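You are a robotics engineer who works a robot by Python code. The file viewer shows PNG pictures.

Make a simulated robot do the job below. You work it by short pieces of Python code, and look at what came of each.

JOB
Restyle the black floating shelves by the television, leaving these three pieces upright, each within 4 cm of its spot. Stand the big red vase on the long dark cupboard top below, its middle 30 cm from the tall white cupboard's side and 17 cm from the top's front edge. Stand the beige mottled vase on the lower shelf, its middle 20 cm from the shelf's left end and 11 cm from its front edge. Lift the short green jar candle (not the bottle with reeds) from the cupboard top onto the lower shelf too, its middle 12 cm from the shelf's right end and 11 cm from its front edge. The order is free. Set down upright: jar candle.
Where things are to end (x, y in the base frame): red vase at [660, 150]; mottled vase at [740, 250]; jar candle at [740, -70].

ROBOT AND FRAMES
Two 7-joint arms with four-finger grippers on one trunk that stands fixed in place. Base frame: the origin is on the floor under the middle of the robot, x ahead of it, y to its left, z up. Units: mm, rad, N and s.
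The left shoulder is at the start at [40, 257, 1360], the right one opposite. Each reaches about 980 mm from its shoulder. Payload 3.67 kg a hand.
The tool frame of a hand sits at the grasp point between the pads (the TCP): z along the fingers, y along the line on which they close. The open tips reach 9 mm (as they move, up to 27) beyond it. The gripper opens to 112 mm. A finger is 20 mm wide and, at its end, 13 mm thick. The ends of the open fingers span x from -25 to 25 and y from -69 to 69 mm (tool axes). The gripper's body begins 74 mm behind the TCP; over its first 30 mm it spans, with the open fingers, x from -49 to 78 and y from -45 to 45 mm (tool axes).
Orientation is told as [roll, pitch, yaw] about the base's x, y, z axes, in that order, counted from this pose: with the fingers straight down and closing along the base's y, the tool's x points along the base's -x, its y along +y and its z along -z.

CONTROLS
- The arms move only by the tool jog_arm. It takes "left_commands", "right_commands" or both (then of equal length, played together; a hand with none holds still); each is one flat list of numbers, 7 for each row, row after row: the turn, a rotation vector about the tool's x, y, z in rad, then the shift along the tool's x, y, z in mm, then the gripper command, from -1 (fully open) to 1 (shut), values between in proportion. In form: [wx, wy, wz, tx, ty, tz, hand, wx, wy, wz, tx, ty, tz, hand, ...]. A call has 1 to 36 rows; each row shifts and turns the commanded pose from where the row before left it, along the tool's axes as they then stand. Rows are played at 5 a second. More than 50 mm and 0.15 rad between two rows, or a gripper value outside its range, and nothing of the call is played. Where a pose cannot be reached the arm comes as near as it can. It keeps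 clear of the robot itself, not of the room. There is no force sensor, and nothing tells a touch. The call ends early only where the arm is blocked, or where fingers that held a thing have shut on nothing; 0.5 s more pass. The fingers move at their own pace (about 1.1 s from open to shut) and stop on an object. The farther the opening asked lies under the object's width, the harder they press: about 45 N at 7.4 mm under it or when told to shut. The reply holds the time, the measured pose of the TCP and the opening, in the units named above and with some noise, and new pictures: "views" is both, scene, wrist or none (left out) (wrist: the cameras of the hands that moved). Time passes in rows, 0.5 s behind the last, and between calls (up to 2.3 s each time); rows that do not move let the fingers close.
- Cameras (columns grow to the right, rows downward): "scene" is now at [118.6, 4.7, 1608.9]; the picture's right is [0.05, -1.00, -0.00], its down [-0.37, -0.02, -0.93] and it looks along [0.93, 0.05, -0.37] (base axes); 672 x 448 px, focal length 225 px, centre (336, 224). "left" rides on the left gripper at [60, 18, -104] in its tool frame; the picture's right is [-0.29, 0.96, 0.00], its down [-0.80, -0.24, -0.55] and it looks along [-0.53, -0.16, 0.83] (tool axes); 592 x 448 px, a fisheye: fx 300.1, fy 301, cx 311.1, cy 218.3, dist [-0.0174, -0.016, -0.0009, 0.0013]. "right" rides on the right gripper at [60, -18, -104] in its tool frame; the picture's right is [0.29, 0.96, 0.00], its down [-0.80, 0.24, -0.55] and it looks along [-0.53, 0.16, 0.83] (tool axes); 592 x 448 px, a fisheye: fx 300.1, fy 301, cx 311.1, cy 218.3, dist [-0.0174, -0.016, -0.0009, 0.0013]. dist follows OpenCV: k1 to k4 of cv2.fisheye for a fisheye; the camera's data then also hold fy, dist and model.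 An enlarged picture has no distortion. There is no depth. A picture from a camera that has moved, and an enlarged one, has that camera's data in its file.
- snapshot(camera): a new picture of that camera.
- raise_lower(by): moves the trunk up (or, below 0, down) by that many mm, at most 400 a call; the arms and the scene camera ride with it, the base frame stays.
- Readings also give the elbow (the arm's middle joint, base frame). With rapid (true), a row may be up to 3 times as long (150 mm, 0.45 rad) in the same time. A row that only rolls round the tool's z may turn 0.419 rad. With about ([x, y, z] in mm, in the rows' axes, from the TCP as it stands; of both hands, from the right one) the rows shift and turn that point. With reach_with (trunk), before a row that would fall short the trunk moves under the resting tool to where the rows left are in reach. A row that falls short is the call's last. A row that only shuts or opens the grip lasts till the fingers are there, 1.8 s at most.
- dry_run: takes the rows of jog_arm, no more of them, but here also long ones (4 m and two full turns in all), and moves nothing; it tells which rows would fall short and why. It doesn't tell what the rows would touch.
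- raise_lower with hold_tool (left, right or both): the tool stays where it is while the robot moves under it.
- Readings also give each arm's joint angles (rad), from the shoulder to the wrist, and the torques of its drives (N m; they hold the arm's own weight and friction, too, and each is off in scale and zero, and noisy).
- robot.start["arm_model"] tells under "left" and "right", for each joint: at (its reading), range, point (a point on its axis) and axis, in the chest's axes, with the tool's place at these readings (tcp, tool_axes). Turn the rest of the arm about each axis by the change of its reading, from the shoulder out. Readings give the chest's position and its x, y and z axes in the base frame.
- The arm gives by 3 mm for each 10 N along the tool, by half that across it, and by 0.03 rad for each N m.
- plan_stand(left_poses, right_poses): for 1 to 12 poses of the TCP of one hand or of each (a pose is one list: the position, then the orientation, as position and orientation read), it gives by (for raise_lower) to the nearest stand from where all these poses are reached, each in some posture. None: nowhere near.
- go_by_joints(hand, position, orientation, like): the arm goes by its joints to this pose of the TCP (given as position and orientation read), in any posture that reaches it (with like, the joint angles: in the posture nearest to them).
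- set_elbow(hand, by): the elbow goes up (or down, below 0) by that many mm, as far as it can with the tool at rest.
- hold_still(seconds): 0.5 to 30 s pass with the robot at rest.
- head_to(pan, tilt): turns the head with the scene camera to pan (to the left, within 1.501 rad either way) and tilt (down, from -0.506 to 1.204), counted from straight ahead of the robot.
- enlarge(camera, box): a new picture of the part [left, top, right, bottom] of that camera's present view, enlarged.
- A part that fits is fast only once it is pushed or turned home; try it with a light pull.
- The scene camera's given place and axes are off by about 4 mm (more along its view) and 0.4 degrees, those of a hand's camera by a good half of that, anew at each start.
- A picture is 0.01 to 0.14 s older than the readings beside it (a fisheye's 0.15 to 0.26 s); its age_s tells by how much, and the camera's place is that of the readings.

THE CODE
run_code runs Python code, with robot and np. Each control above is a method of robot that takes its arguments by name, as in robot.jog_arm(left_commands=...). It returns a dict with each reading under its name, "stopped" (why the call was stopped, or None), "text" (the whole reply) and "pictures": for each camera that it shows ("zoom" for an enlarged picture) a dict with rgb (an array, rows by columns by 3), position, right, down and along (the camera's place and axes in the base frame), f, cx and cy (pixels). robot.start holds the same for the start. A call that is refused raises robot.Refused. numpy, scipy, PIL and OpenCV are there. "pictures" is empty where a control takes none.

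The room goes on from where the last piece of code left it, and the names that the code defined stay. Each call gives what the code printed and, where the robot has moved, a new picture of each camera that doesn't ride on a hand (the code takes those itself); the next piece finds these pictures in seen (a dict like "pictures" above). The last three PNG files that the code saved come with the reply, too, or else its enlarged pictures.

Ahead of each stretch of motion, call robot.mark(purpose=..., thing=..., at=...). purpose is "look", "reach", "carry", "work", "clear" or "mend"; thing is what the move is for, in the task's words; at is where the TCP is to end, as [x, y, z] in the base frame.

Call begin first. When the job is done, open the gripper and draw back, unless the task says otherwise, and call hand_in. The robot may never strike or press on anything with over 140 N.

Request:
begin()

```text
The code runs in /workdir/runs/start0.
t: 0.0
left_position: [334.6, 256.4, 1635.5]
left_orientation: [-0.001, 0.0, 0.0]
left_finger_gap: 112.2
left_joint angles: [0.11, 2.534, 0.66, 1.578, -0.436, 2.012, -2.546]
left_joint torques: [7.82, 6.18, 5.61, -8.35, 0.03, 0.0, 0.03]
left_elbow: [36.4, 440.7, 1661.0]
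right_position: [451.0, -256.7, 1493.7]
right_orientation: [0.0, -0.001, -0.001]
right_finger_gap: 112.1
right_joint angles: [-0.309, 2.347, 0.873, 1.717, 2.382, -1.796, 0.709]
right_joint torques: [18.01, 10.53, 7.33, -9.97, 0.21, 0.05, 0.25]
right_elbow: [138.9, -491.7, 1605.1]
trunk travel left (down, up): [-480.0, 34.0]
chest position: [4.8, -0.1, 1359.2]
chest axes: [[1.0, 0.0, -0.0029], [0.0, 1.0, 0.0001], [0.0029, -0.0001, 1.0]]
head pan, tilt: [0.052, 0.374]
at 0 s; pictures: scene
```

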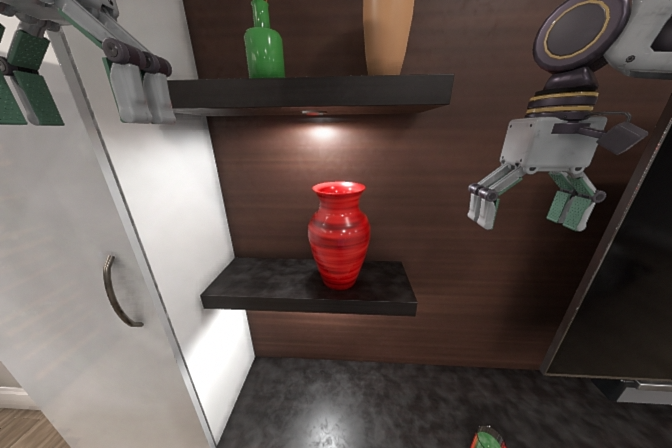

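```python
import json
print({k:v for k,v in robot.start.items() if k not in('pictures','text')})
p=robot.start['pictures']['scene']
print({k:v for k,v in p.items() if k!='rgb'})
from PIL import Image
def save(p,name,s=2):
    im=Image.fromarray(p['rgb'].astype(np.uint8)); im=im.resize((int(im.width*s),int(im.height*s)),Image.LANCZOS); im.save(name)
save(p,'s0.png')
S0=p
```

```text
{'stopped': None, 't': 0.0, 'left_position': [334.6, 256.4, 1635.5], 'left_orientation': [-0.001, 0.0, 0.0], 'left_finger_gap': 112.2, 'left_joint angles': [0.11, 2.534, 0.66, 1.578, -0.436, 2.012, -2.546], 'left_joint torques': [7.82, 6.18, 5.61, -8.35, 0.03, 0.0, 0.03], 'left_elbow': [36.4, 440.7, 1661.0], 'right_position': [451.0, -256.7, 1493.7], 'right_orientation': [0.0, -0.001, -0.001], 'right_finger_gap': 112.1, 'right_joint angles': [-0.309, 2.347, 0.873, 1.717, 2.382, -1.796, 0.709], 'right_joint torques': [18.01, 10.53, 7.33, -9.97, 0.21, 0.05, 0.25], 'right_elbow': [138.9, -491.7, 1605.1], 'trunk travel left (down, up)': [-480.0, 34.0], 'chest position': [4.8, -0.1, 1359.2], 'chest axes': [[1.0, 0.0, -0.0029], [0.0, 1.0, 0.0001], [0.0029, -0.0001, 1.0]], 'head pan, tilt': [0.052, 0.374], 'arm_model': {'left': {'at': [0.10961, 2.53457, 0.65921, 1.57743, -0.43668, 2.01167, -2.54661], 'range': [[-1.15192, 2.96706], [-0.40143, 2.56563], [-2.56563, 2.56563], [0.03491, 2.51327], [-2.86234, 2.86234], [-2.00713, 2.00713], [-3.00197, 3.00197]], 'point': [[36.1, 181.3, 1.0], [36.1, 256.7, 1.0], [26.3, 316.9, 87.0], [27.8, 441.0, 301.9], [120.4, 394.5, 383.5], [323.3, 256.8, 500.5], [323.6, 256.8, 445.5]], 'axis': [[0.0, -1.0, 0.0001], [0.9937, 0.0, 0.1123], [0.0923, -0.5705, -0.8161], [0.6593, 0.6492, -0.3793], [-0.7468, 0.5068, -0.4307], [0.5605, 0.8282, 0.0027], [-0.0051, 0.0002, 1.0]], 'slides':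 [False, False, False, False, False, False, False], 'tcp': [324.4, 256.8, 279.0], 'tool_axes': [[-1.0, -0.0001, -0.0051], [-0.0001, 1.0, -0.0002], [0.0051, -0.0002, -1.0]]}, 'right': {'at': [-0.30857, 2.34712, 0.87232, 1.71688, 2.38237, -1.79577, 0.7093], 'range': [[-1.15192, 2.96706], [-0.40143, 2.56563], [-2.56563, 2.56563], [0.03491, 2.51327], [-2.86234, 2.86234], [-2.00713, 2.00713], [-3.00197, 3.00197]], 'point': [[36.1, -180.9, 1.0], [36.1, -256.4, 1.1], [58.3, -331.6, 71.5], [135.3, -489.7, 246.5], [240.2, -428.9, 298.4], [440.8, -256.4, 360.0], [441.1, -256.4, 305.0]], 'axis': [[0.0, -1.0, 0.0001], [-0.9536, 0.0, 0.301], [0.2109, -0.7134, 0.6683], [-0.5923, 0.4506, 0.6679], [0.7387, 0.6348, 0.2267], [0.6512, -0.7589, 0.0034], [0.005, -0.0001, -1.0]], 'slides': [False, False, False, False, False, False, False], 'tcp': [442.0, -256.4, 138.5], 'tool_axes': [[-1.0, 0.0002, -0.005], [0.0002, 1.0, -0.0001], [0.005, -0.0001, -1.0]]}}}
{'position': array([ 118.6,    4.7, 1608.9]), 'right': array([ 5.190e-02, -9.987e-01, -3.000e-04]), 'down': array([-0.3666, -0.0188, -0.9302]), 'along': array([ 0.9289,  0.0484, -0.3671]), 'f': 225.2, 'cx': 336.0, 'cy': 224.0, 'age_s': 0.039}
at 0 s; pictures: s0.png
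```

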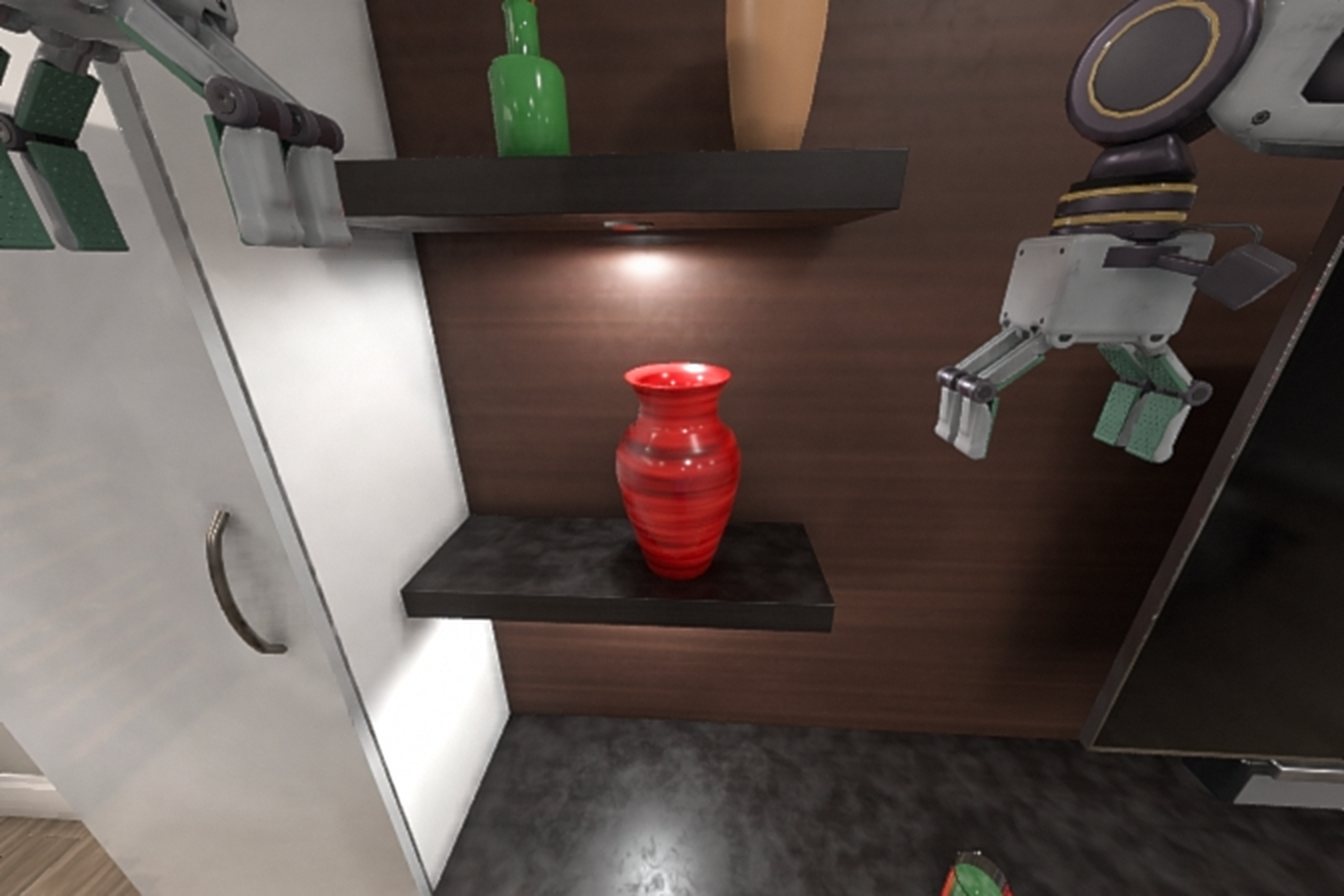

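```python
robot.mark(purpose="look",thing="shelves and cupboard top",at=[451,-257,1494])
r=robot.head_to(pan=0.05,tilt=-0.15); SU=r['pictures']['scene']; save(SU,'su.png')
zU=robot.enlarge(camera='scene',box=[200,20,500,220])['pictures']['zoom']; save(zU,'zu.png',1)
print({k:v for k,v in zU.items() if k!='rgb'},zU['rgb'].shape)
r=robot.head_to(pan=0.0,tilt=0.9); SD=r['pictures']['scene']; save(SD,'sd.png')
print(r['text'])
for p in (SU,SD): print({k:v for k,v in p.items() if k!='rgb'})
```

```text
{'position': array([ 111.1,    4.2, 1657.3]), 'right': array([ 5.190e-02, -9.987e-01, -3.000e-04]), 'down': array([ 0.147 ,  0.0079, -0.9891]), 'along': array([0.9878, 0.0513, 0.1472]), 'f': 504.4, 'cx': 304.6, 'cy': 457.0, 'age_s': 0.017} (448, 672, 3)
t: 3.0
left_position: [334.4, 256.1, 1635.4]
left_orientation: [-0.001, 0.002, 0.0]
left_finger_gap: 112.2
left_joint angles: [0.11, 2.534, 0.66, 1.578, -0.436, 2.012, -2.546]
left_joint torques: [7.82, 6.16, 5.63, -8.37, 0.01, 0.0, 0.03]
left_elbow: [36.4, 440.7, 1661.0]
right_position: [450.6, -257.1, 1493.3]
right_orientation: [0.0, 0.001, -0.001]
right_finger_gap: 112.1
right_joint angles: [-0.309, 2.346, 0.873, 1.719, 2.382, -1.796, 0.71]
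right_joint torques: [17.96, 10.22, 7.35, -10.0, 0.24, 0.04, 0.24]
right_elbow: [138.9, -491.7, 1605.1]
trunk travel left (down, up): [-480.0, 34.0]
chest position: [4.8, -0.1, 1359.2]
chest axes: [[1.0, 0.0, -0.0029], [0.0, 1.0, 0.0001], [0.0029, -0.0001, 1.0]]
head pan, tilt: [-0.002, 0.901]
{'position': array([ 111.1,    4.2, 1657.3]), 'right': array([ 5.190e-02, -9.987e-01, -3.000e-04]), 'down': array([ 0.147 ,  0.0079, -0.9891]), 'along': array([0.9878, 0.0513, 0.1472]), 'f': 225.2, 'cx': 336.0, 'cy': 224.0, 'age_s': 0.017}
{'position': array([ 1.0080e+02, -3.0000e-01,  1.5629e+03]), 'right': array([-1.3e-03, -1.0e+00, -1.0e-04]), 'down': array([-0.786 ,  0.0011, -0.6182]), 'along': array([ 6.182e-01, -7.000e-04, -7.860e-01]), 'f': 225.2, 'cx': 336.0, 'cy': 224.0, 'age_s': 0.045}
at 3 s; pictures: scene, su.png, zu.png, sd.png
```

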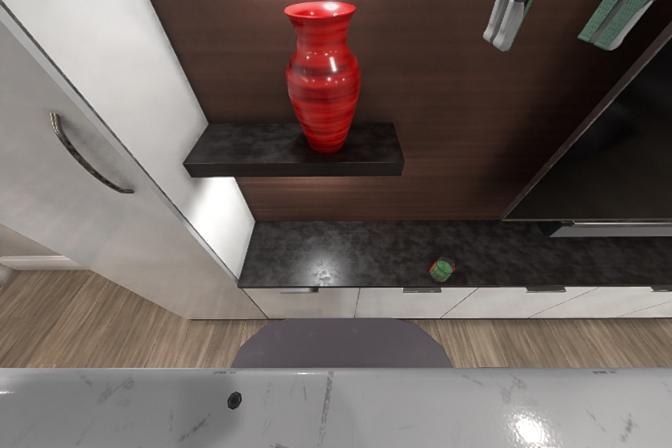

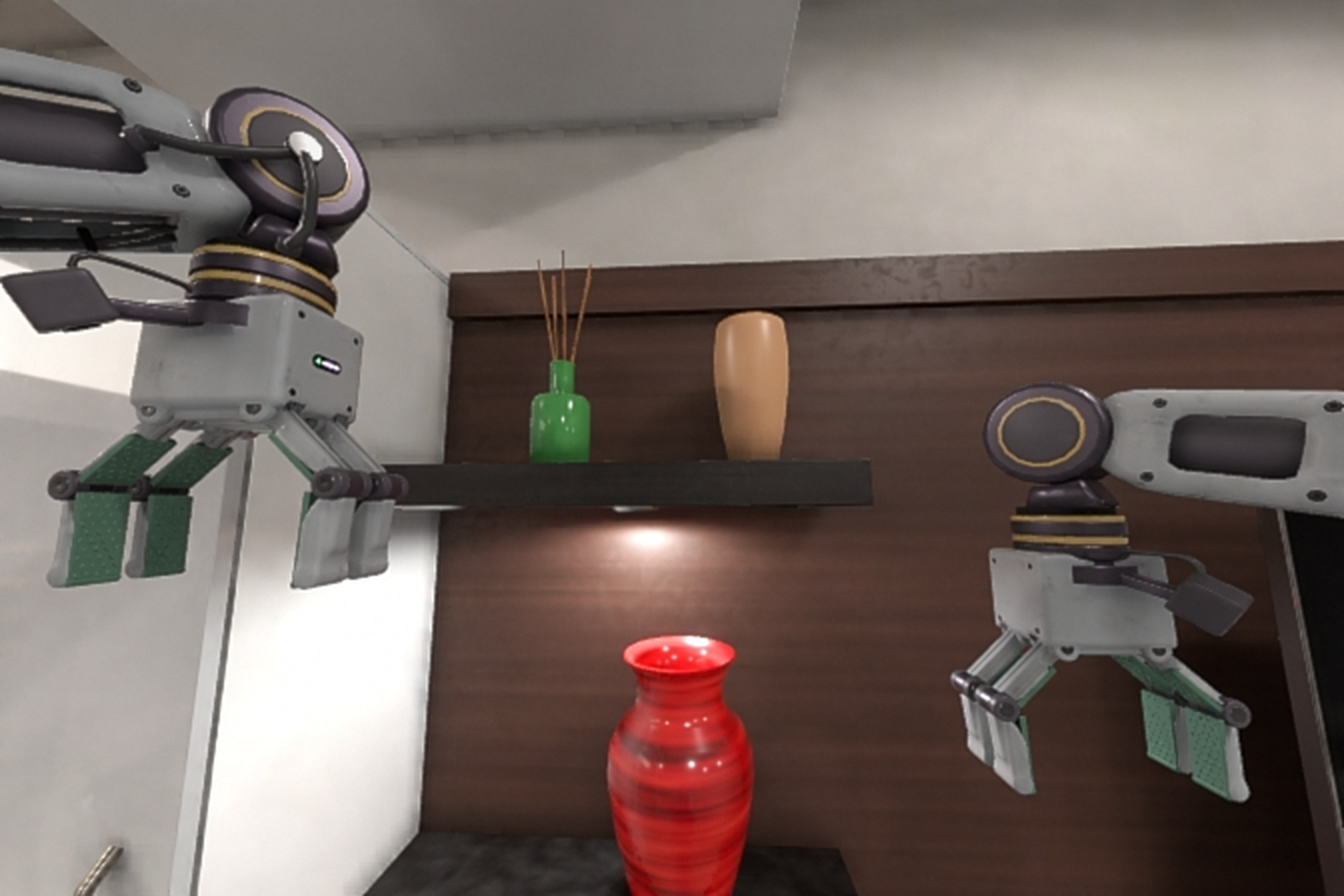

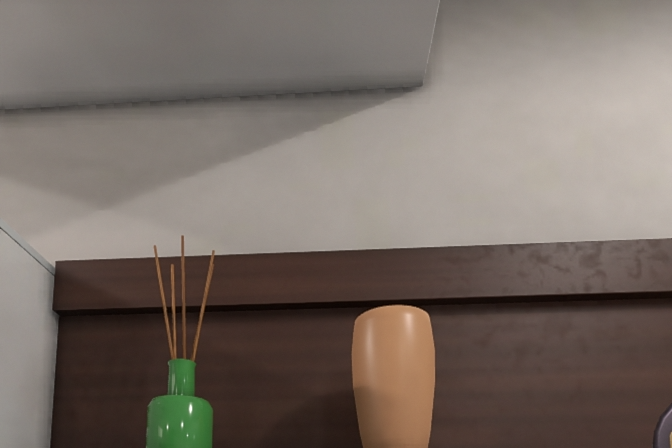

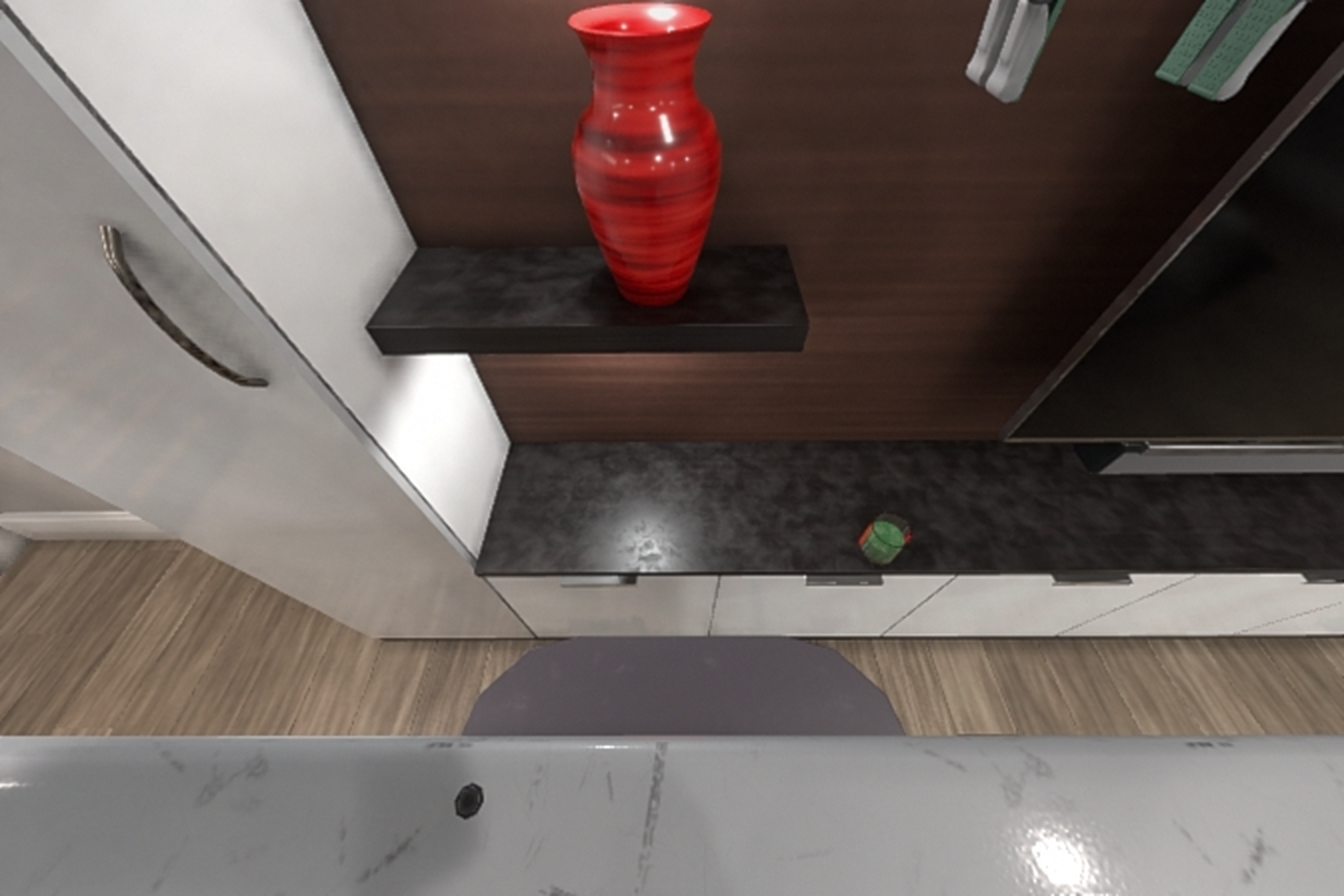

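```python
def ray(p,u,v):
    d=p['along']+p['right']*(u-p['cx'])/p['f']+p['down']*(v-p['cy'])/p.get('fy',p['f'])
    return np.array(p['position'],float),d/np.linalg.norm(d)
def hit(p,u,v,ax,val):
    o,d=ray(p,u,v); return o+d*(val-o[ax])/d[ax]
def proj(p,X):
    X=np.array(X,float)-p['position']
    z=X@p['along']; return np.stack([p['cx']+p['f']*(X@p['right'])/z,p['cy']+p.get('fy',p['f'])*(X@p['down'])/z],-1)
def tri(obs):
    A=np.zeros((3,3));b=np.zeros(3)
    for p,u,v in obs:
        o,d=ray(p,u,v);M=np.eye(3)-np.outer(d,d);A+=M;b+=M@o
    return np.linalg.solve(A,b)
np.set_printoptions(precision=3,suppress=True)
print('lower shelf FL',hit(SD,367/2,327/2,0,630),hit(S0,402/2,591/2,0,630))
print('lower shelf FR',hit(SD,808/2,322/2,0,630),hit(S0,834/2,604/2,0,630))
print('lower shelf FR bottom',hit(SD,803/2,350/2,0,630),hit(S0,831/2,631/2,0,630))
print('upper FR',hit(S0,907/2,148/2,0,630),hit(SU,871/2,460/2,0,630),hit(S0,902/2,209/2,0,630),hit(SU,873/2,505/2,0,630))
print('top FL',hit(SD,476/2,573/2,0,490))
zc=robot.enlarge(camera='scene',box=[400,245,484,301])['pictures']['zoom']; save(zc,'zc.png',1.5)
zr=robot.enlarge(camera='scene',box=[200,0,452,168])['pictures']['zoom']; save(zr,'zr.png',2)
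```

```text
lower shelf FL [ 630.     430.702 1167.802] [ 630.     424.294 1175.473]
lower shelf FR [ 630.    -191.692 1175.59 ] [ 630.    -193.059 1179.266]
lower shelf FR bottom [ 630.    -196.05  1125.825] [ 630.   -195.05 1131.53]
upper FR [ 630.    -191.377 1716.418] [ 630.    -195.119 1719.035] [ 630.    -196.144 1665.089] [ 630.    -194.068 1668.333]
top FL [490.    422.074 632.683]
at 3 s; pictures: zc.png, zr.png
```

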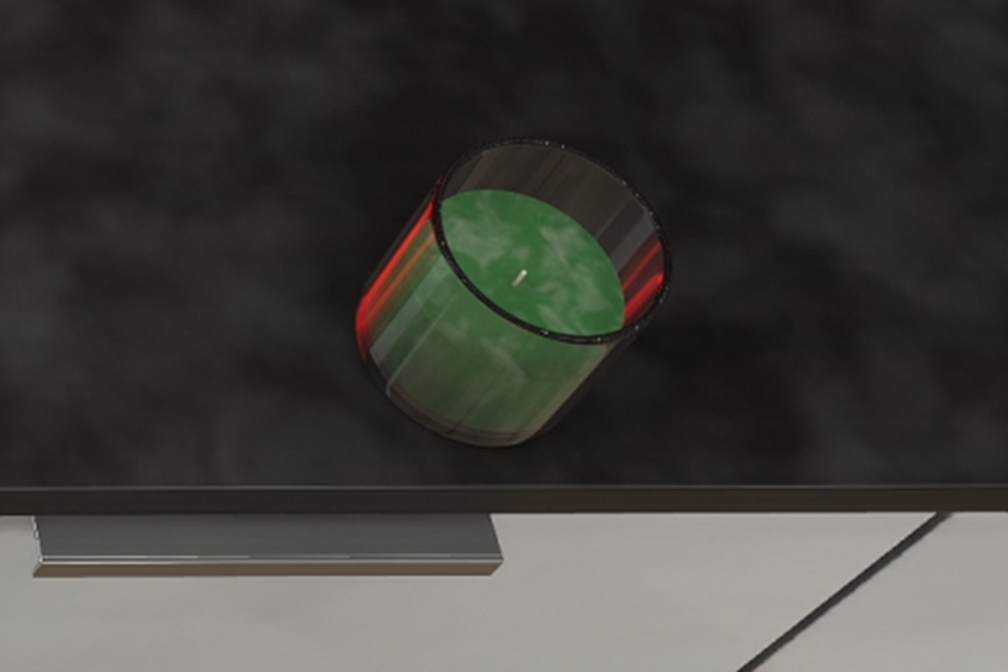

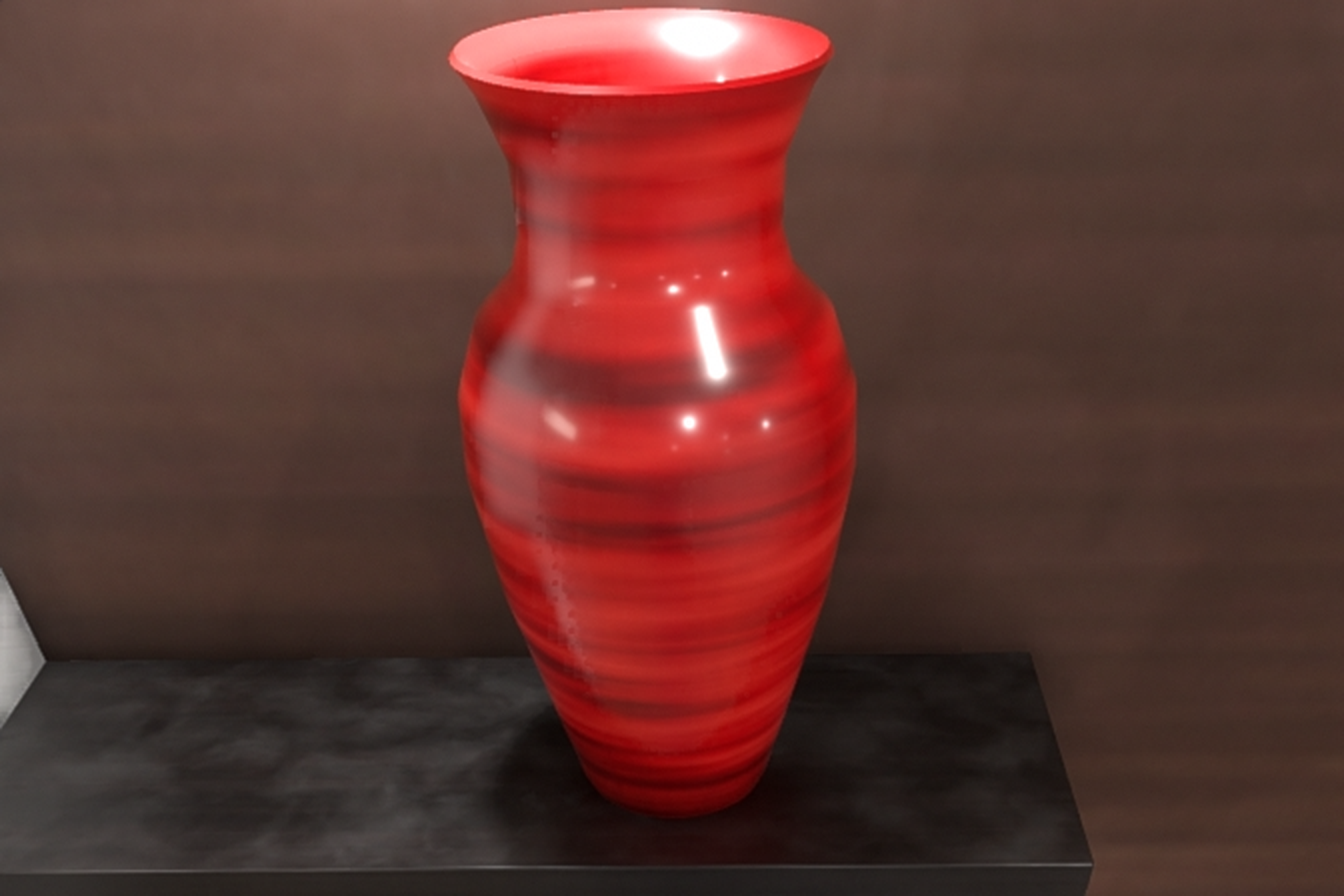

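```python
L0=robot.snapshot(camera='left')['pictures']['left']; R0=robot.snapshot(camera='right')['pictures']['right']
save(L0,'l0.png');save(R0,'r0.png')
for p in (L0,R0): print({k:v for k,v in p.items() if k!='rgb'})
```

```text
{'position': array([ 272.9,  275. , 1738.1]), 'right': array([ 0.288,  0.958, -0.001]), 'down': array([ 0.798, -0.24 ,  0.553]), 'along': array([ 0.529, -0.16 , -0.833]), 'f': 300.1, 'cx': 311.1, 'cy': 218.3, 'fy': 301.0, 'dist': array([-0.017, -0.016, -0.001,  0.001]), 'model': 'fisheye', 'age_s': 0.186}
{'position': array([ 390.3, -275.7, 1597.6]), 'right': array([-0.289,  0.957, -0.   ]), 'down': array([0.798, 0.241, 0.552]), 'along': array([ 0.529,  0.159, -0.834]), 'f': 300.1, 'cx': 311.1, 'cy': 218.3, 'fy': 301.0, 'dist': array([-0.017, -0.016, -0.001,  0.001]), 'model': 'fisheye', 'age_s': 0.239}
at 3 s; pictures: l0.png, r0.png
```

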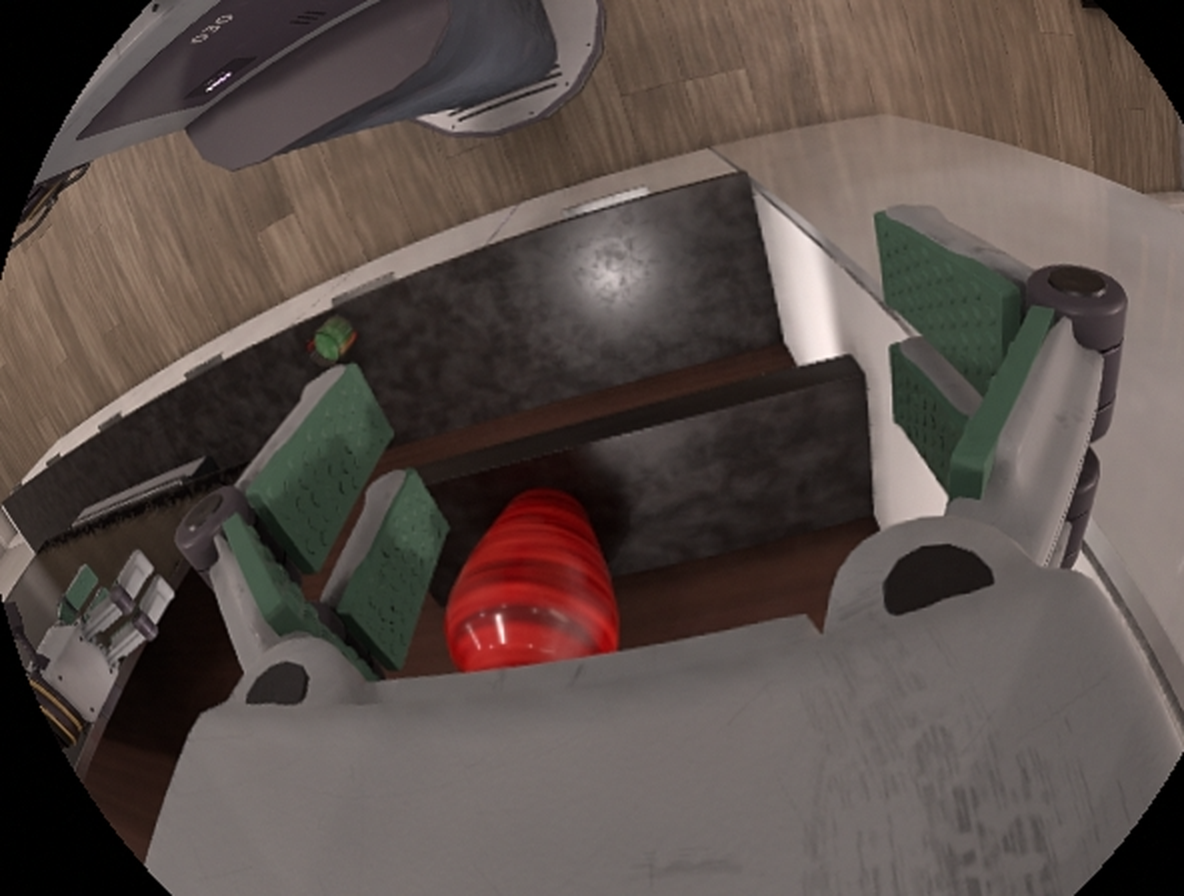

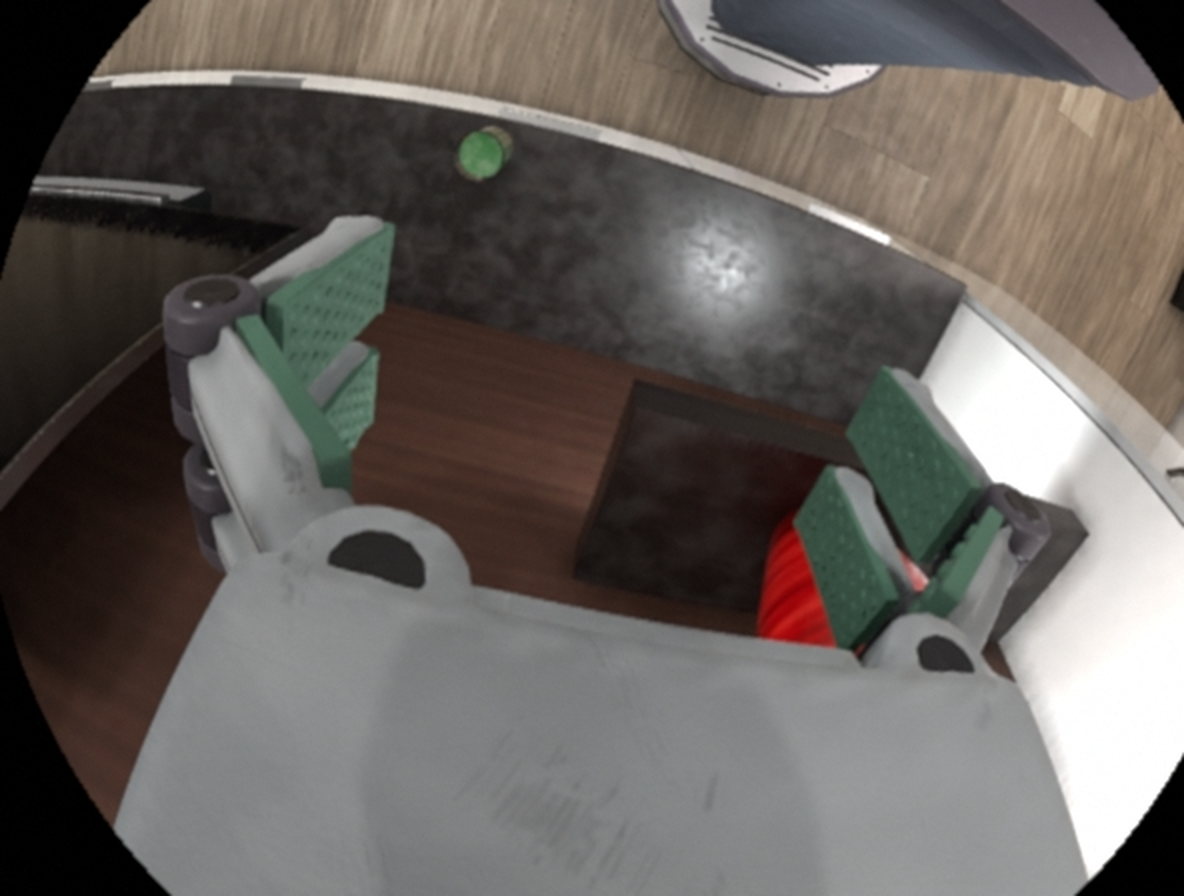

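```python
import cv2
def ray(p,u,v):
    x=(u-p['cx'])/p['f'];y=(v-p['cy'])/p.get('fy',p['f'])
    if p.get('model')=='fisheye':
        td=np.hypot(x,y);k=p['dist'];t=td
        for _ in range(20):
            g=t*(1+k[0]*t**2+k[1]*t**4+k[2]*t**6+k[3]*t**8)-td
            dg=1+3*k[0]*t**2+5*k[1]*t**4+7*k[2]*t**6+9*k[3]*t**8;t-=g/dg
        d=p['along']*np.cos(t)+np.sin(t)*(p['right']*x+p['down']*y)/max(td,1e-9)
    else: d=p['along']+p['right']*x+p['down']*y
    return np.array(p['position'],float),d/np.linalg.norm(d)
def proj(p,X):
    X=np.array(X,float)-p['position']
    z=X@p['along'];x=X@p['right'];y=X@p['down']
    if p.get('model')=='fisheye':
        r=np.hypot(x,y);t=np.arctan2(r,z);k=p['dist'];td=t*(1+k[0]*t**2+k[1]*t**4+k[2]*t**6+k[3]*t**8)
        x=x/r*td;y=y/r*td
    else: x=x/z;y=y/z
    return np.stack([p['cx']+p['f']*x,p['cy']+p.get('fy',p['f'])*y],-1)
def T(name,obs,s=2):
    obs=[(p,u/s,v/s) for p,u,v in obs];X=tri(obs)
    print(name,X,[np.round(proj(p,X)-[u,v],1) for p,u,v in obs]);return X
T('LS FL',[(SD,367,327),(S0,402,591),(L0,864,373),(R0,1087,532)])
T('LS FR bottom',[(SD,803,350),(S0,831,631),(R0,636,380)])
T('LS FR',[(SD,808,322),(S0,834,604),(R0,630,399)])
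T('LS BR',[(SD,786,245),(S0,803,523),(R0,574,577)])
T('LS BL',[(SD,417,247),(S0,470,515),(L0,875,516)])
T('top FL',[(SD,476,573),(L0,746,172),(R0,966,285)])
T('top BL',[(SD,511,443),(S0,510,714),(L0,783,343)])
T('candle wick',[(SD,(400+518/12)*2,(245+284/12)*2),(L0,331,344),(R0,481,158)])
T('floor corner',[(SD,537,637),(L0,709,149)])
```

```text
LS FL [ 640.16   445.071 1159.769] [array([-2. ,  0.1]), array([-3.5,  1.8]), array([-3.7,  2.3]), array([-1.3,  1.6])]
LS FR bottom [ 624.095 -193.153 1133.808] [array([-0. , -0.8]), array([0. , 0.9]), array([-0.2, -0.1])]
LS FR [ 626.998 -194.481 1176.318] [array([1.3, 0.4]), array([0.7, 1.6]), array([2., 4.])]
LS BR [ 831.31  -193.025 1183.344] [array([ 0.6, -0.5]), array([-0.2,  1. ]), array([0.3, 1.1])]
LS BL [ 886.583  458.084 1147.853] [array([0. , 0.5]), array([-1.8,  1.1]), array([-1.3,  2.7])]
top FL [492.462 442.315 612.409] [array([-2.9,  1.3]), array([-1.9,  1.3]), array([-0.9,  0.4])]
top BL [881.161 447.903 590.781] [array([-0.7,  0.3]), array([-1.2,  1.5]), array([-1.1,  2.4])]
candle wick [ 548.882 -454.974  677.815] [array([-2. ,  0.3]), array([-1. ,  0.9]), array([-0.8, -0.6])]
floor corner [521.596 450.942   9.169] [array([-1.2,  1.3]), array([-0.7,  1.6])]
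at 3 s; pictures: none, as the robot has not moved
```

```python
from PIL import ImageDraw
def zoom(cam,u,v,w=60):
    W,H=(672,448) if cam=='scene' else (592,448)
    h=w*H/W
    l=min(max(u-w/2,0),W-w);t=min(max(v-h/2,0),H-h)
    return robot.enlarge(camera=cam,box=[int(l),int(t),int(l+w),int(t+h)])['pictures']['zoom']
def mont(ps,name,cols=2,gam=0.6):
    W=max(p['rgb'].shape[1] for p in ps);H=max(p['rgb'].shape[0] for p in ps)
    rows=(len(ps)+cols-1)//cols
    im=Image.new('RGB',(W*cols,H*rows))
    for i,p in enumerate(ps):
        a=(255*(p['rgb']/255.)**gam).astype(np.uint8)
        im.paste(Image.fromarray(a),((i%cols)*W,(i//cols)*H))
    im.save(name);print(name,W,H)
ZS=[zoom('scene',u/2,v/2,100) for u,v in [(390,300),(800,290),(490,590),(511,443),(885,560),(600,580)]]
ZL=[zoom('left',u/2,v/2,100) for u,v in [(830,370),(875,516),(730,165),(340,320),(605,205),(535,530)]]
ZR=[zoom('right',u/2,v/2,100) for u,v in [(1087,532),(630,399),(574,560),(940,270),(520,140),(850,225)]]
mont(ZS,'ms.png');mont(ZL,'ml.png');mont(ZR,'mr.png')
```

```text
ms.png 672 448
ml.png 592 592
mr.png 592 592
at 3 s; pictures: ms.png, ml.png, mr.png
```

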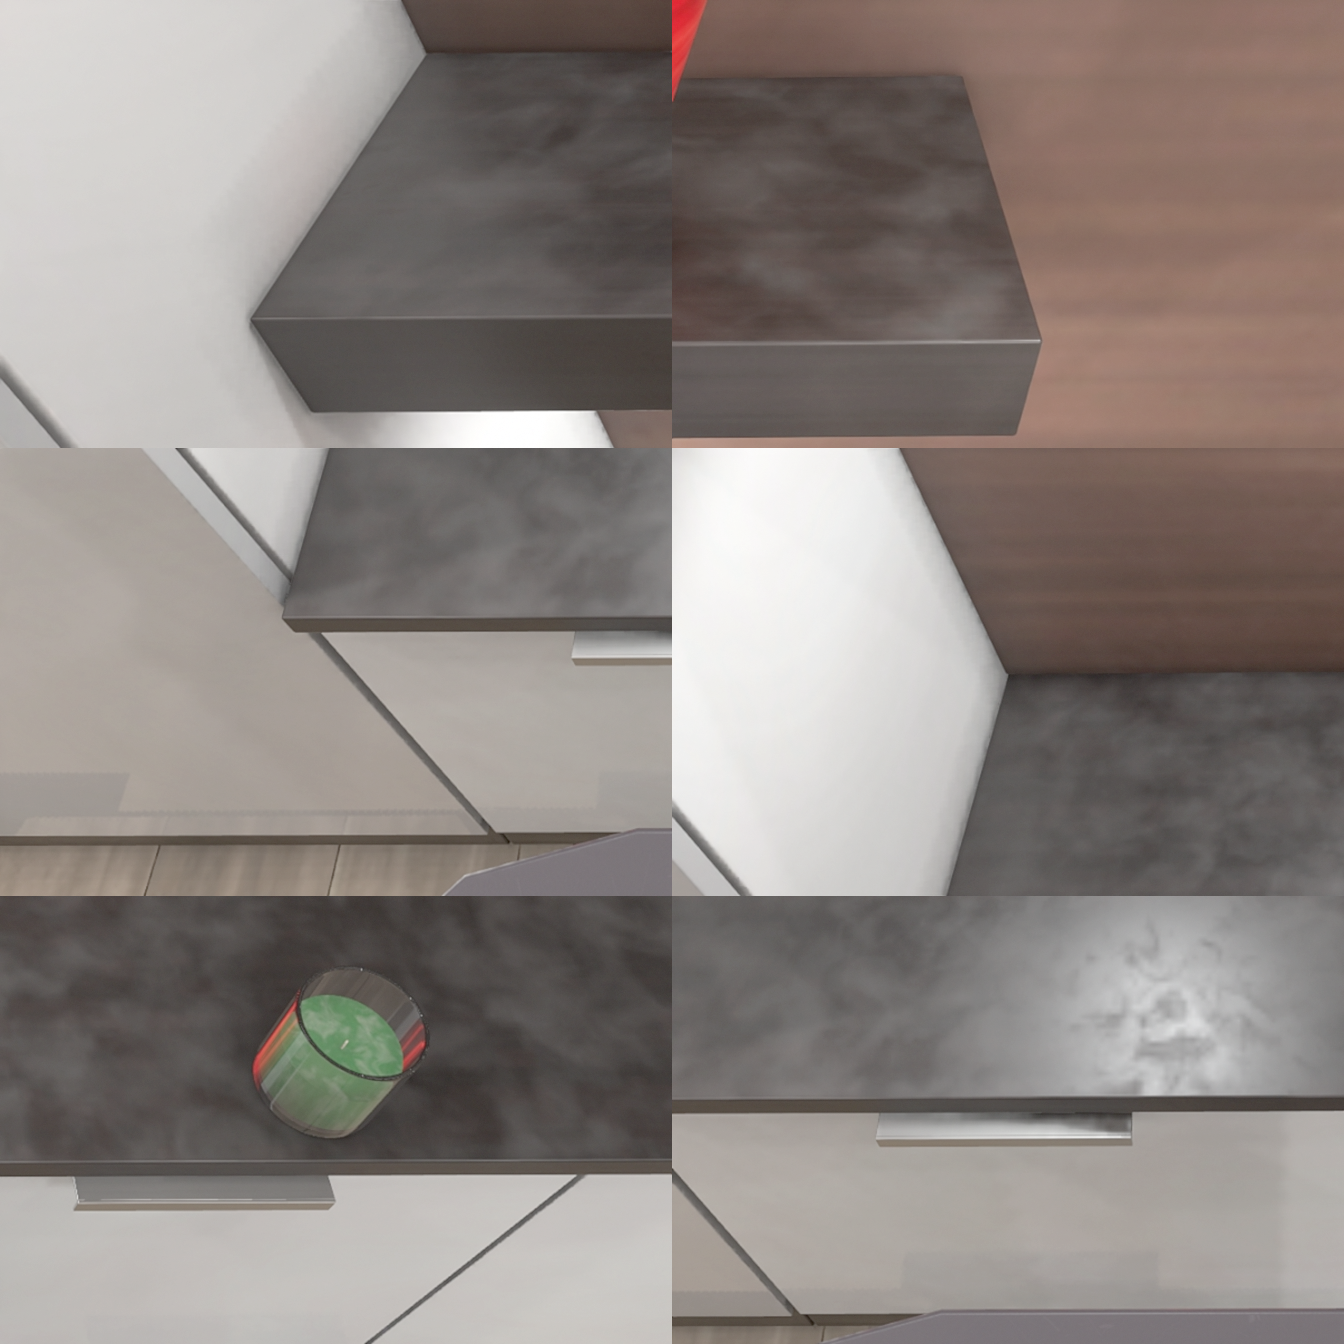

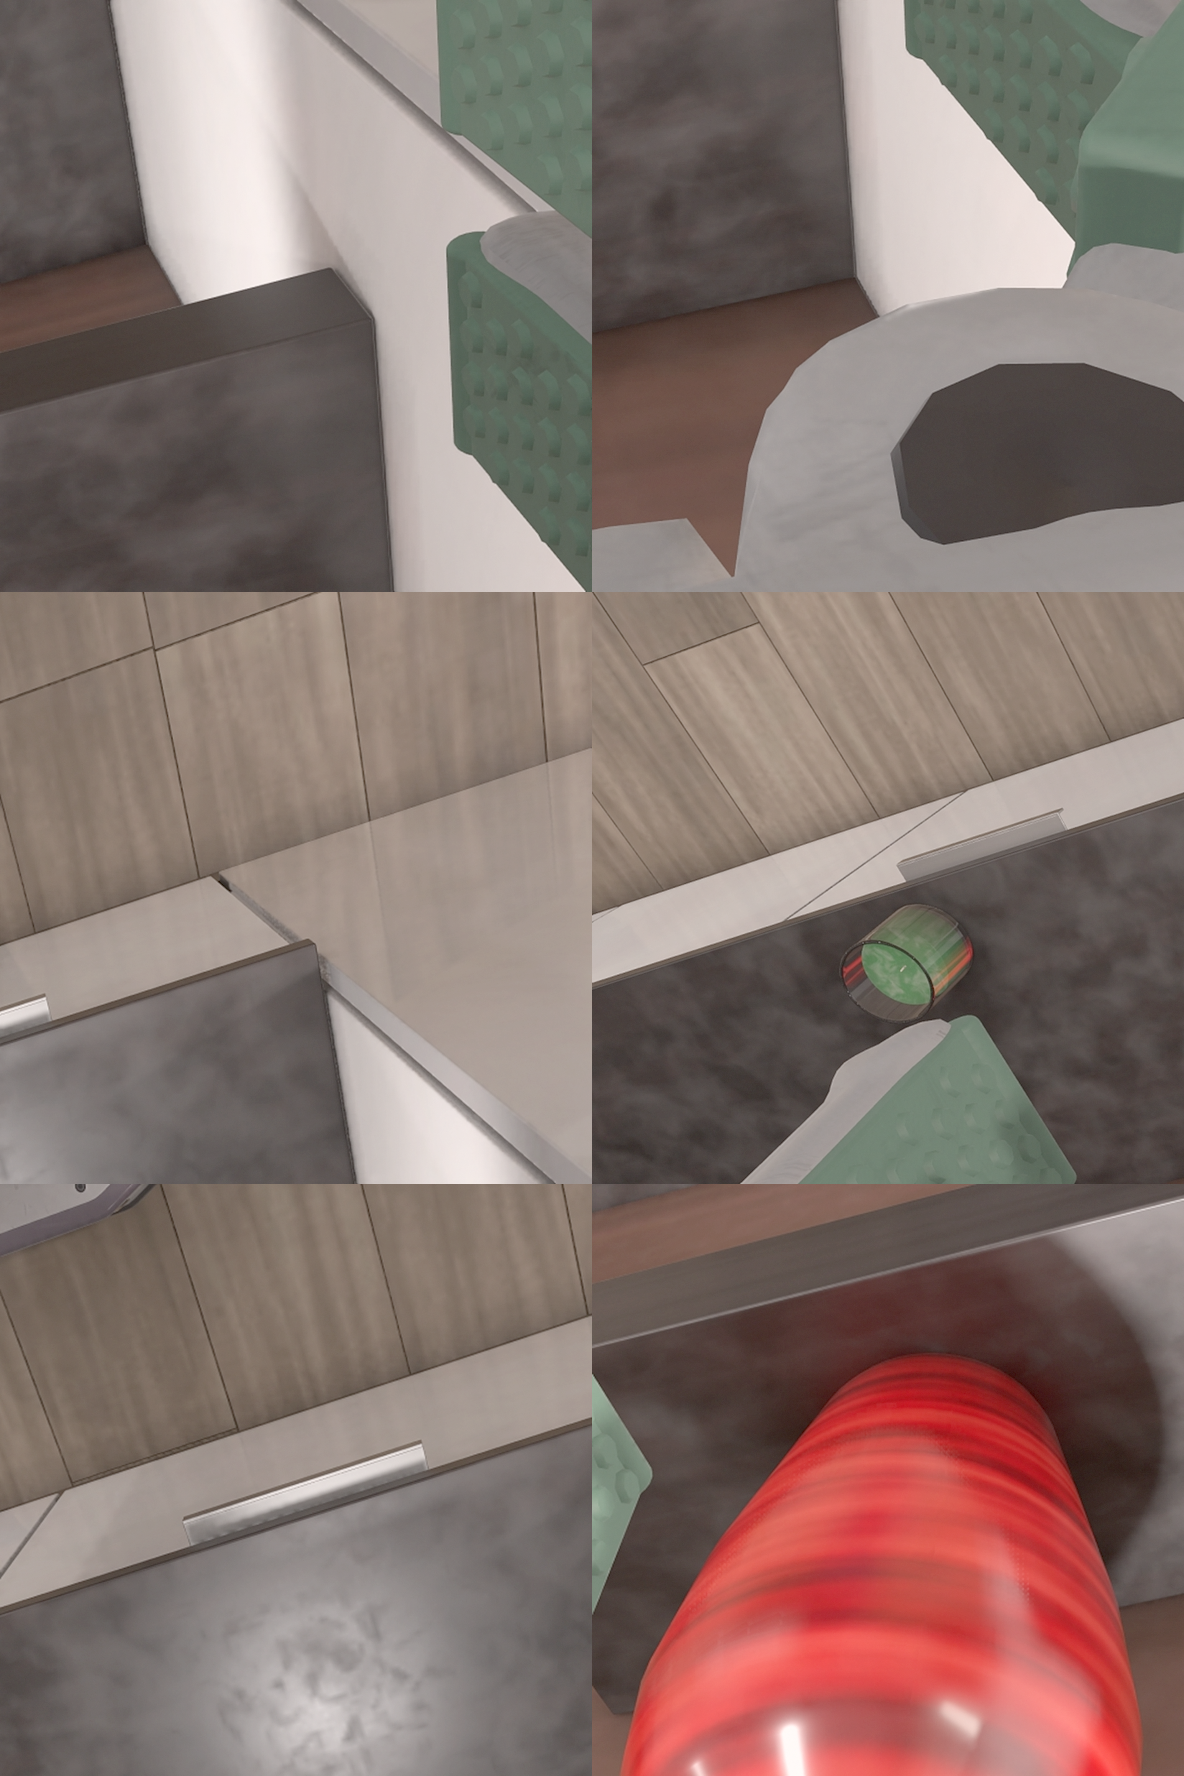

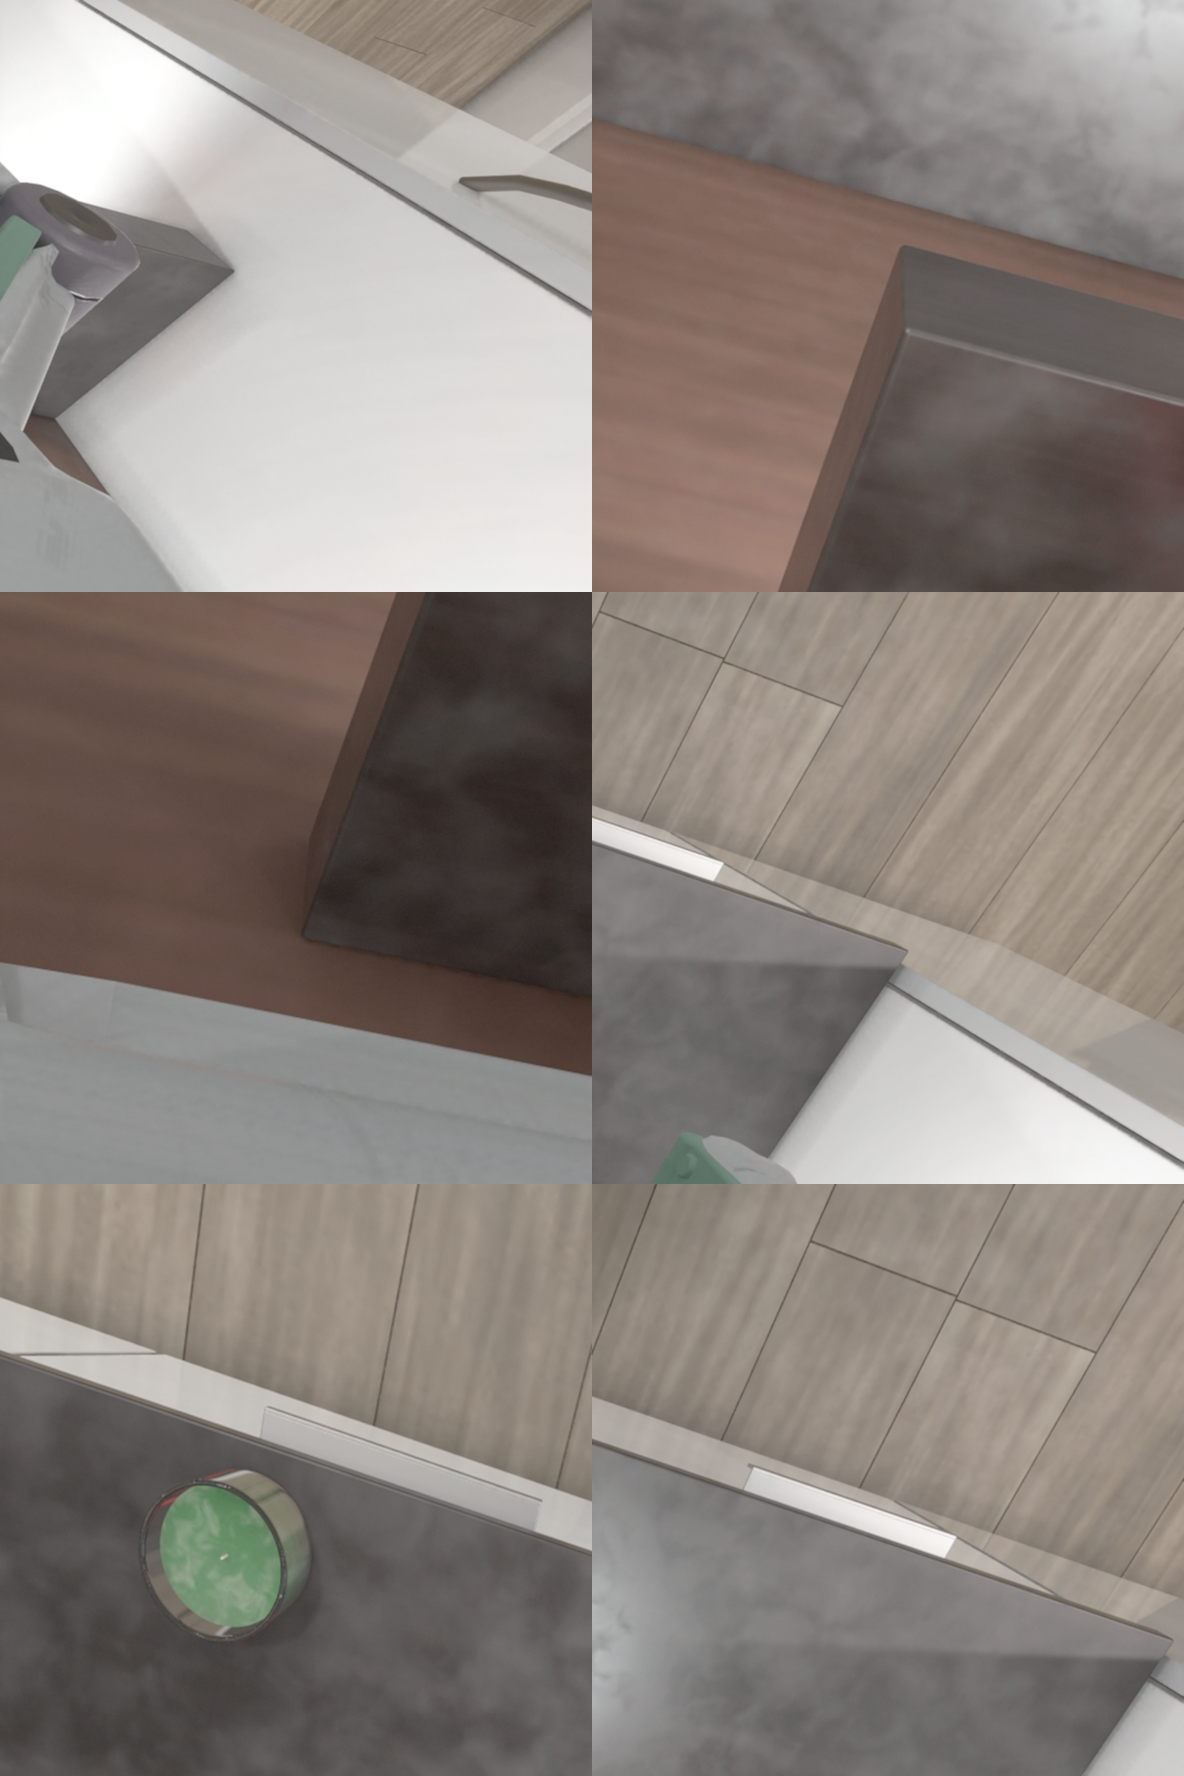

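```python
from scipy.spatial.transform import Rotation as Rot
from scipy.optimize import least_squares
def frame(p): return np.stack([p['right'],p['down'],p['along']],1)
def tag(p,cam,parent=None):
    p['cam']=cam;p['F']=frame(parent if parent is not None else p);return p
for p in ZS+[SD,zc,zr]: tag(p,'scene',SD)
tag(S0,'scene');tag(SU,'scene');tag(zU,'scene')
for p in ZL+[L0]: tag(p,'left',L0)
for p in ZR+[R0]: tag(p,'right',R0)
E={'scene':np.zeros(6),'left':np.zeros(6),'right':np.zeros(6)}
def cor(p,E_=None):
    e=(E_ or E)[p['cam']];F=p['F'];R=Rot.from_rotvec(F@e[:3]).as_matrix();q=dict(p)
    for k in('right','down','along'): q[k]=R@p[k]
    q['position']=p['position']+F@e[3:];return q
def m(Z,u,v):
    H,W=Z[0]['rgb'].shape[:2];i=int(u//W)+2*int(v//H);return (Z[i],u%W,v%H)
OBS={
'sFL':[m(ZS,252,319),m(ZL,372,319),m(ZR,234,270),(S0,201,295.5)],
'sFLb':[m(ZS,312,412),m(ZL,331,268),m(ZR,190,231)],
'sBL':[m(ZS,427,52),m(ZL,855,277),m(ZR,55,418),(S0,235,257.5)],
'sFR':[m(ZS,1041,341),m(ZR,907,330),(S0,417,302)],
'sFRb':[m(ZS,1016,435),m(ZR,903,245),(S0,415.5,315.5)],
'sBR':[m(ZS,961,75),m(ZR,303,937),(S0,401.5,261.5)],
'tFL':[m(ZS,283,618),m(ZL,315,945),m(ZR,908,951)],
'tBL':[m(ZS,1008,674),m(ZL,146,243),(S0,255,357)],
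'wick':[m(ZS,345,1045),m(ZL,903,969),m(ZR,224,1557)],
'h1L':[m(ZS,877,1140),m(ZL,423,1444),m(ZR,956,1539)],
'h1R':[m(ZS,1132,1138),m(ZL,184,1521),m(ZR,752,1467)],
'h2L':[m(ZS,77,1205),m(ZL,1061,812),m(ZR,541,1501)],
'h2R':[m(ZS,335,1203),m(ZL,897,864),m(ZR,266,1409)],
}
def pts(g):
    xf,xb,yl,yr,zs,zb,xt,zt,yaw=g[:9];R=Rot.from_rotvec([0,0,yaw]).as_matrix()
    hx,hz=g[12:14]
    P={'sFL':[xf,yl,zs],'sFLb':[xf,yl,zb],'sBL':[xb,yl,zs],'sFR':[xf,yr,zs],'sFRb':[xf,yr,zb],'sBR':[xb,yr,zs],'tFL':[xt,yl,zt],'tBL':[xb,yl,zt],'wick':g[9:12],
       'h1L':[hx,g[14],hz],'h1R':[hx,g[15],hz],'h2L':[hx,g[16],hz],'h2R':[hx,g[17],hz]}
    return {k:R@np.array(v) for k,v in P.items()}
def res(x,show=False):
    E_={'scene':x[:6],'left':x[6:12],'right':x[12:18]};P=pts(x[18:]);r=[]
    for k,ob in OBS.items():
        rr=[(proj(cor(p,E_),P[k])-[u,v])/(0.7 if p is S0 else 1.5) for p,u,v in ob]
        if show: print(k,P[k],np.round(rr,1).tolist())
        r+=list(np.ravel(rr))
    r+=list(x[:6]/np.array([.007]*3+[4,4,8]))+list(x[6:12]/np.array([.004]*3+[2.5,2.5,4]))+list(x[12:18]/np.array([.004]*3+[2.5,2.5,4]))
    return np.array(r)
x0=np.r_[np.zeros(18),630,850,450,-190,1170,1120,490,610,0,550,-455,680,480,580,300,150,-300,-450]
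sol=least_squares(res,x0,x_scale='jac');res(sol.x,True)
print(sol.x,sol.cost);print(np.sqrt(np.diag(np.linalg.inv(sol.jac.T@sol.jac))))
E={'scene':sol.x[:6],'left':sol.x[6:12],'right':sol.x[12:18]}
```

```text
sFL [ 635.796  453.817 1163.61 ] [[-0.3, 0.3], [-0.2, 0.2], [0.7, 0.9], [-1.6, -0.4]]
sFLb [ 635.796  453.817 1112.312] [[0.5, -0.7], [0.3, 0.2], [-1.7, -0.2]]
sBL [ 857.458  453.644 1163.61 ] [[0.4, 0.5], [-0.4, -0.1], [0.3, 0.5], [-0.4, -0.2]]
sFR [ 635.294 -189.859 1163.61 ] [[0.1, 0.2], [-0.1, -1.0], [1.1, 0.6]]
sFRb [ 635.294 -189.859 1112.312] [[-0.6, -0.6], [0.4, 0.4], [-0.0, 1.2]]
sBR [ 856.956 -190.032 1163.61 ] [[0.3, 0.0], [-0.1, 0.5], [-0.2, -0.4]]
tFL [490.29  453.93  611.649] [[-0.2, -0.2], [0.4, -0.1], [0.5, 0.2]]
tBL [857.458 453.644 611.649] [[0.4, 0.9], [-0.2, -0.1], [-0.1, -0.6]]
wick [ 544.676 -455.217  669.732] [[0.1, -0.3], [0.3, -0.2], [-0.0, -0.1]]
h1L [473.755 265.265 579.571] [[-0.5, -0.1], [0.3, -0.4], [-0.6, -1.7]]
h1R [473.621  92.879 579.571] [[-0.1, 0.6], [-0.2, 0.2], [0.1, -0.0]]
h2L [ 473.324 -288.3    579.571] [[0.3, -0.8], [-1.1, 0.0], [0.5, 1.3]]
h2R [ 473.19  -460.535  579.571] [[-0.2, -0.1], [0.6, 0.3], [-0.3, -0.4]]
[  -0.011   -0.007    0.005   -5.755   -3.229   -6.92     0.002   -0.
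    0.003   -0.716    1.098    1.223   -0.001   -0.001    0.      -0.724
    0.074   -3.91   635.442  857.104  454.312 -189.364 1163.61  1112.312
  489.937  611.649   -0.001  545.031 -454.793  669.732  473.548  579.571
  265.634   93.248 -287.931 -460.166] 17.771099885414483
[0.002 0.002 0.001 2.091 2.025 1.551 0.002 0.002 0.002 2.292 1.778 2.069
 0.002 0.002 0.002 2.331 1.773 1.895 3.137 4.56  3.638 2.154 3.825 4.127
 2.762 7.368 0.002 3.138 3.882 7.642 2.756 7.808 2.869 2.26  2.897 3.848]
at 3 s; pictures: none, as the robot has not moved
```

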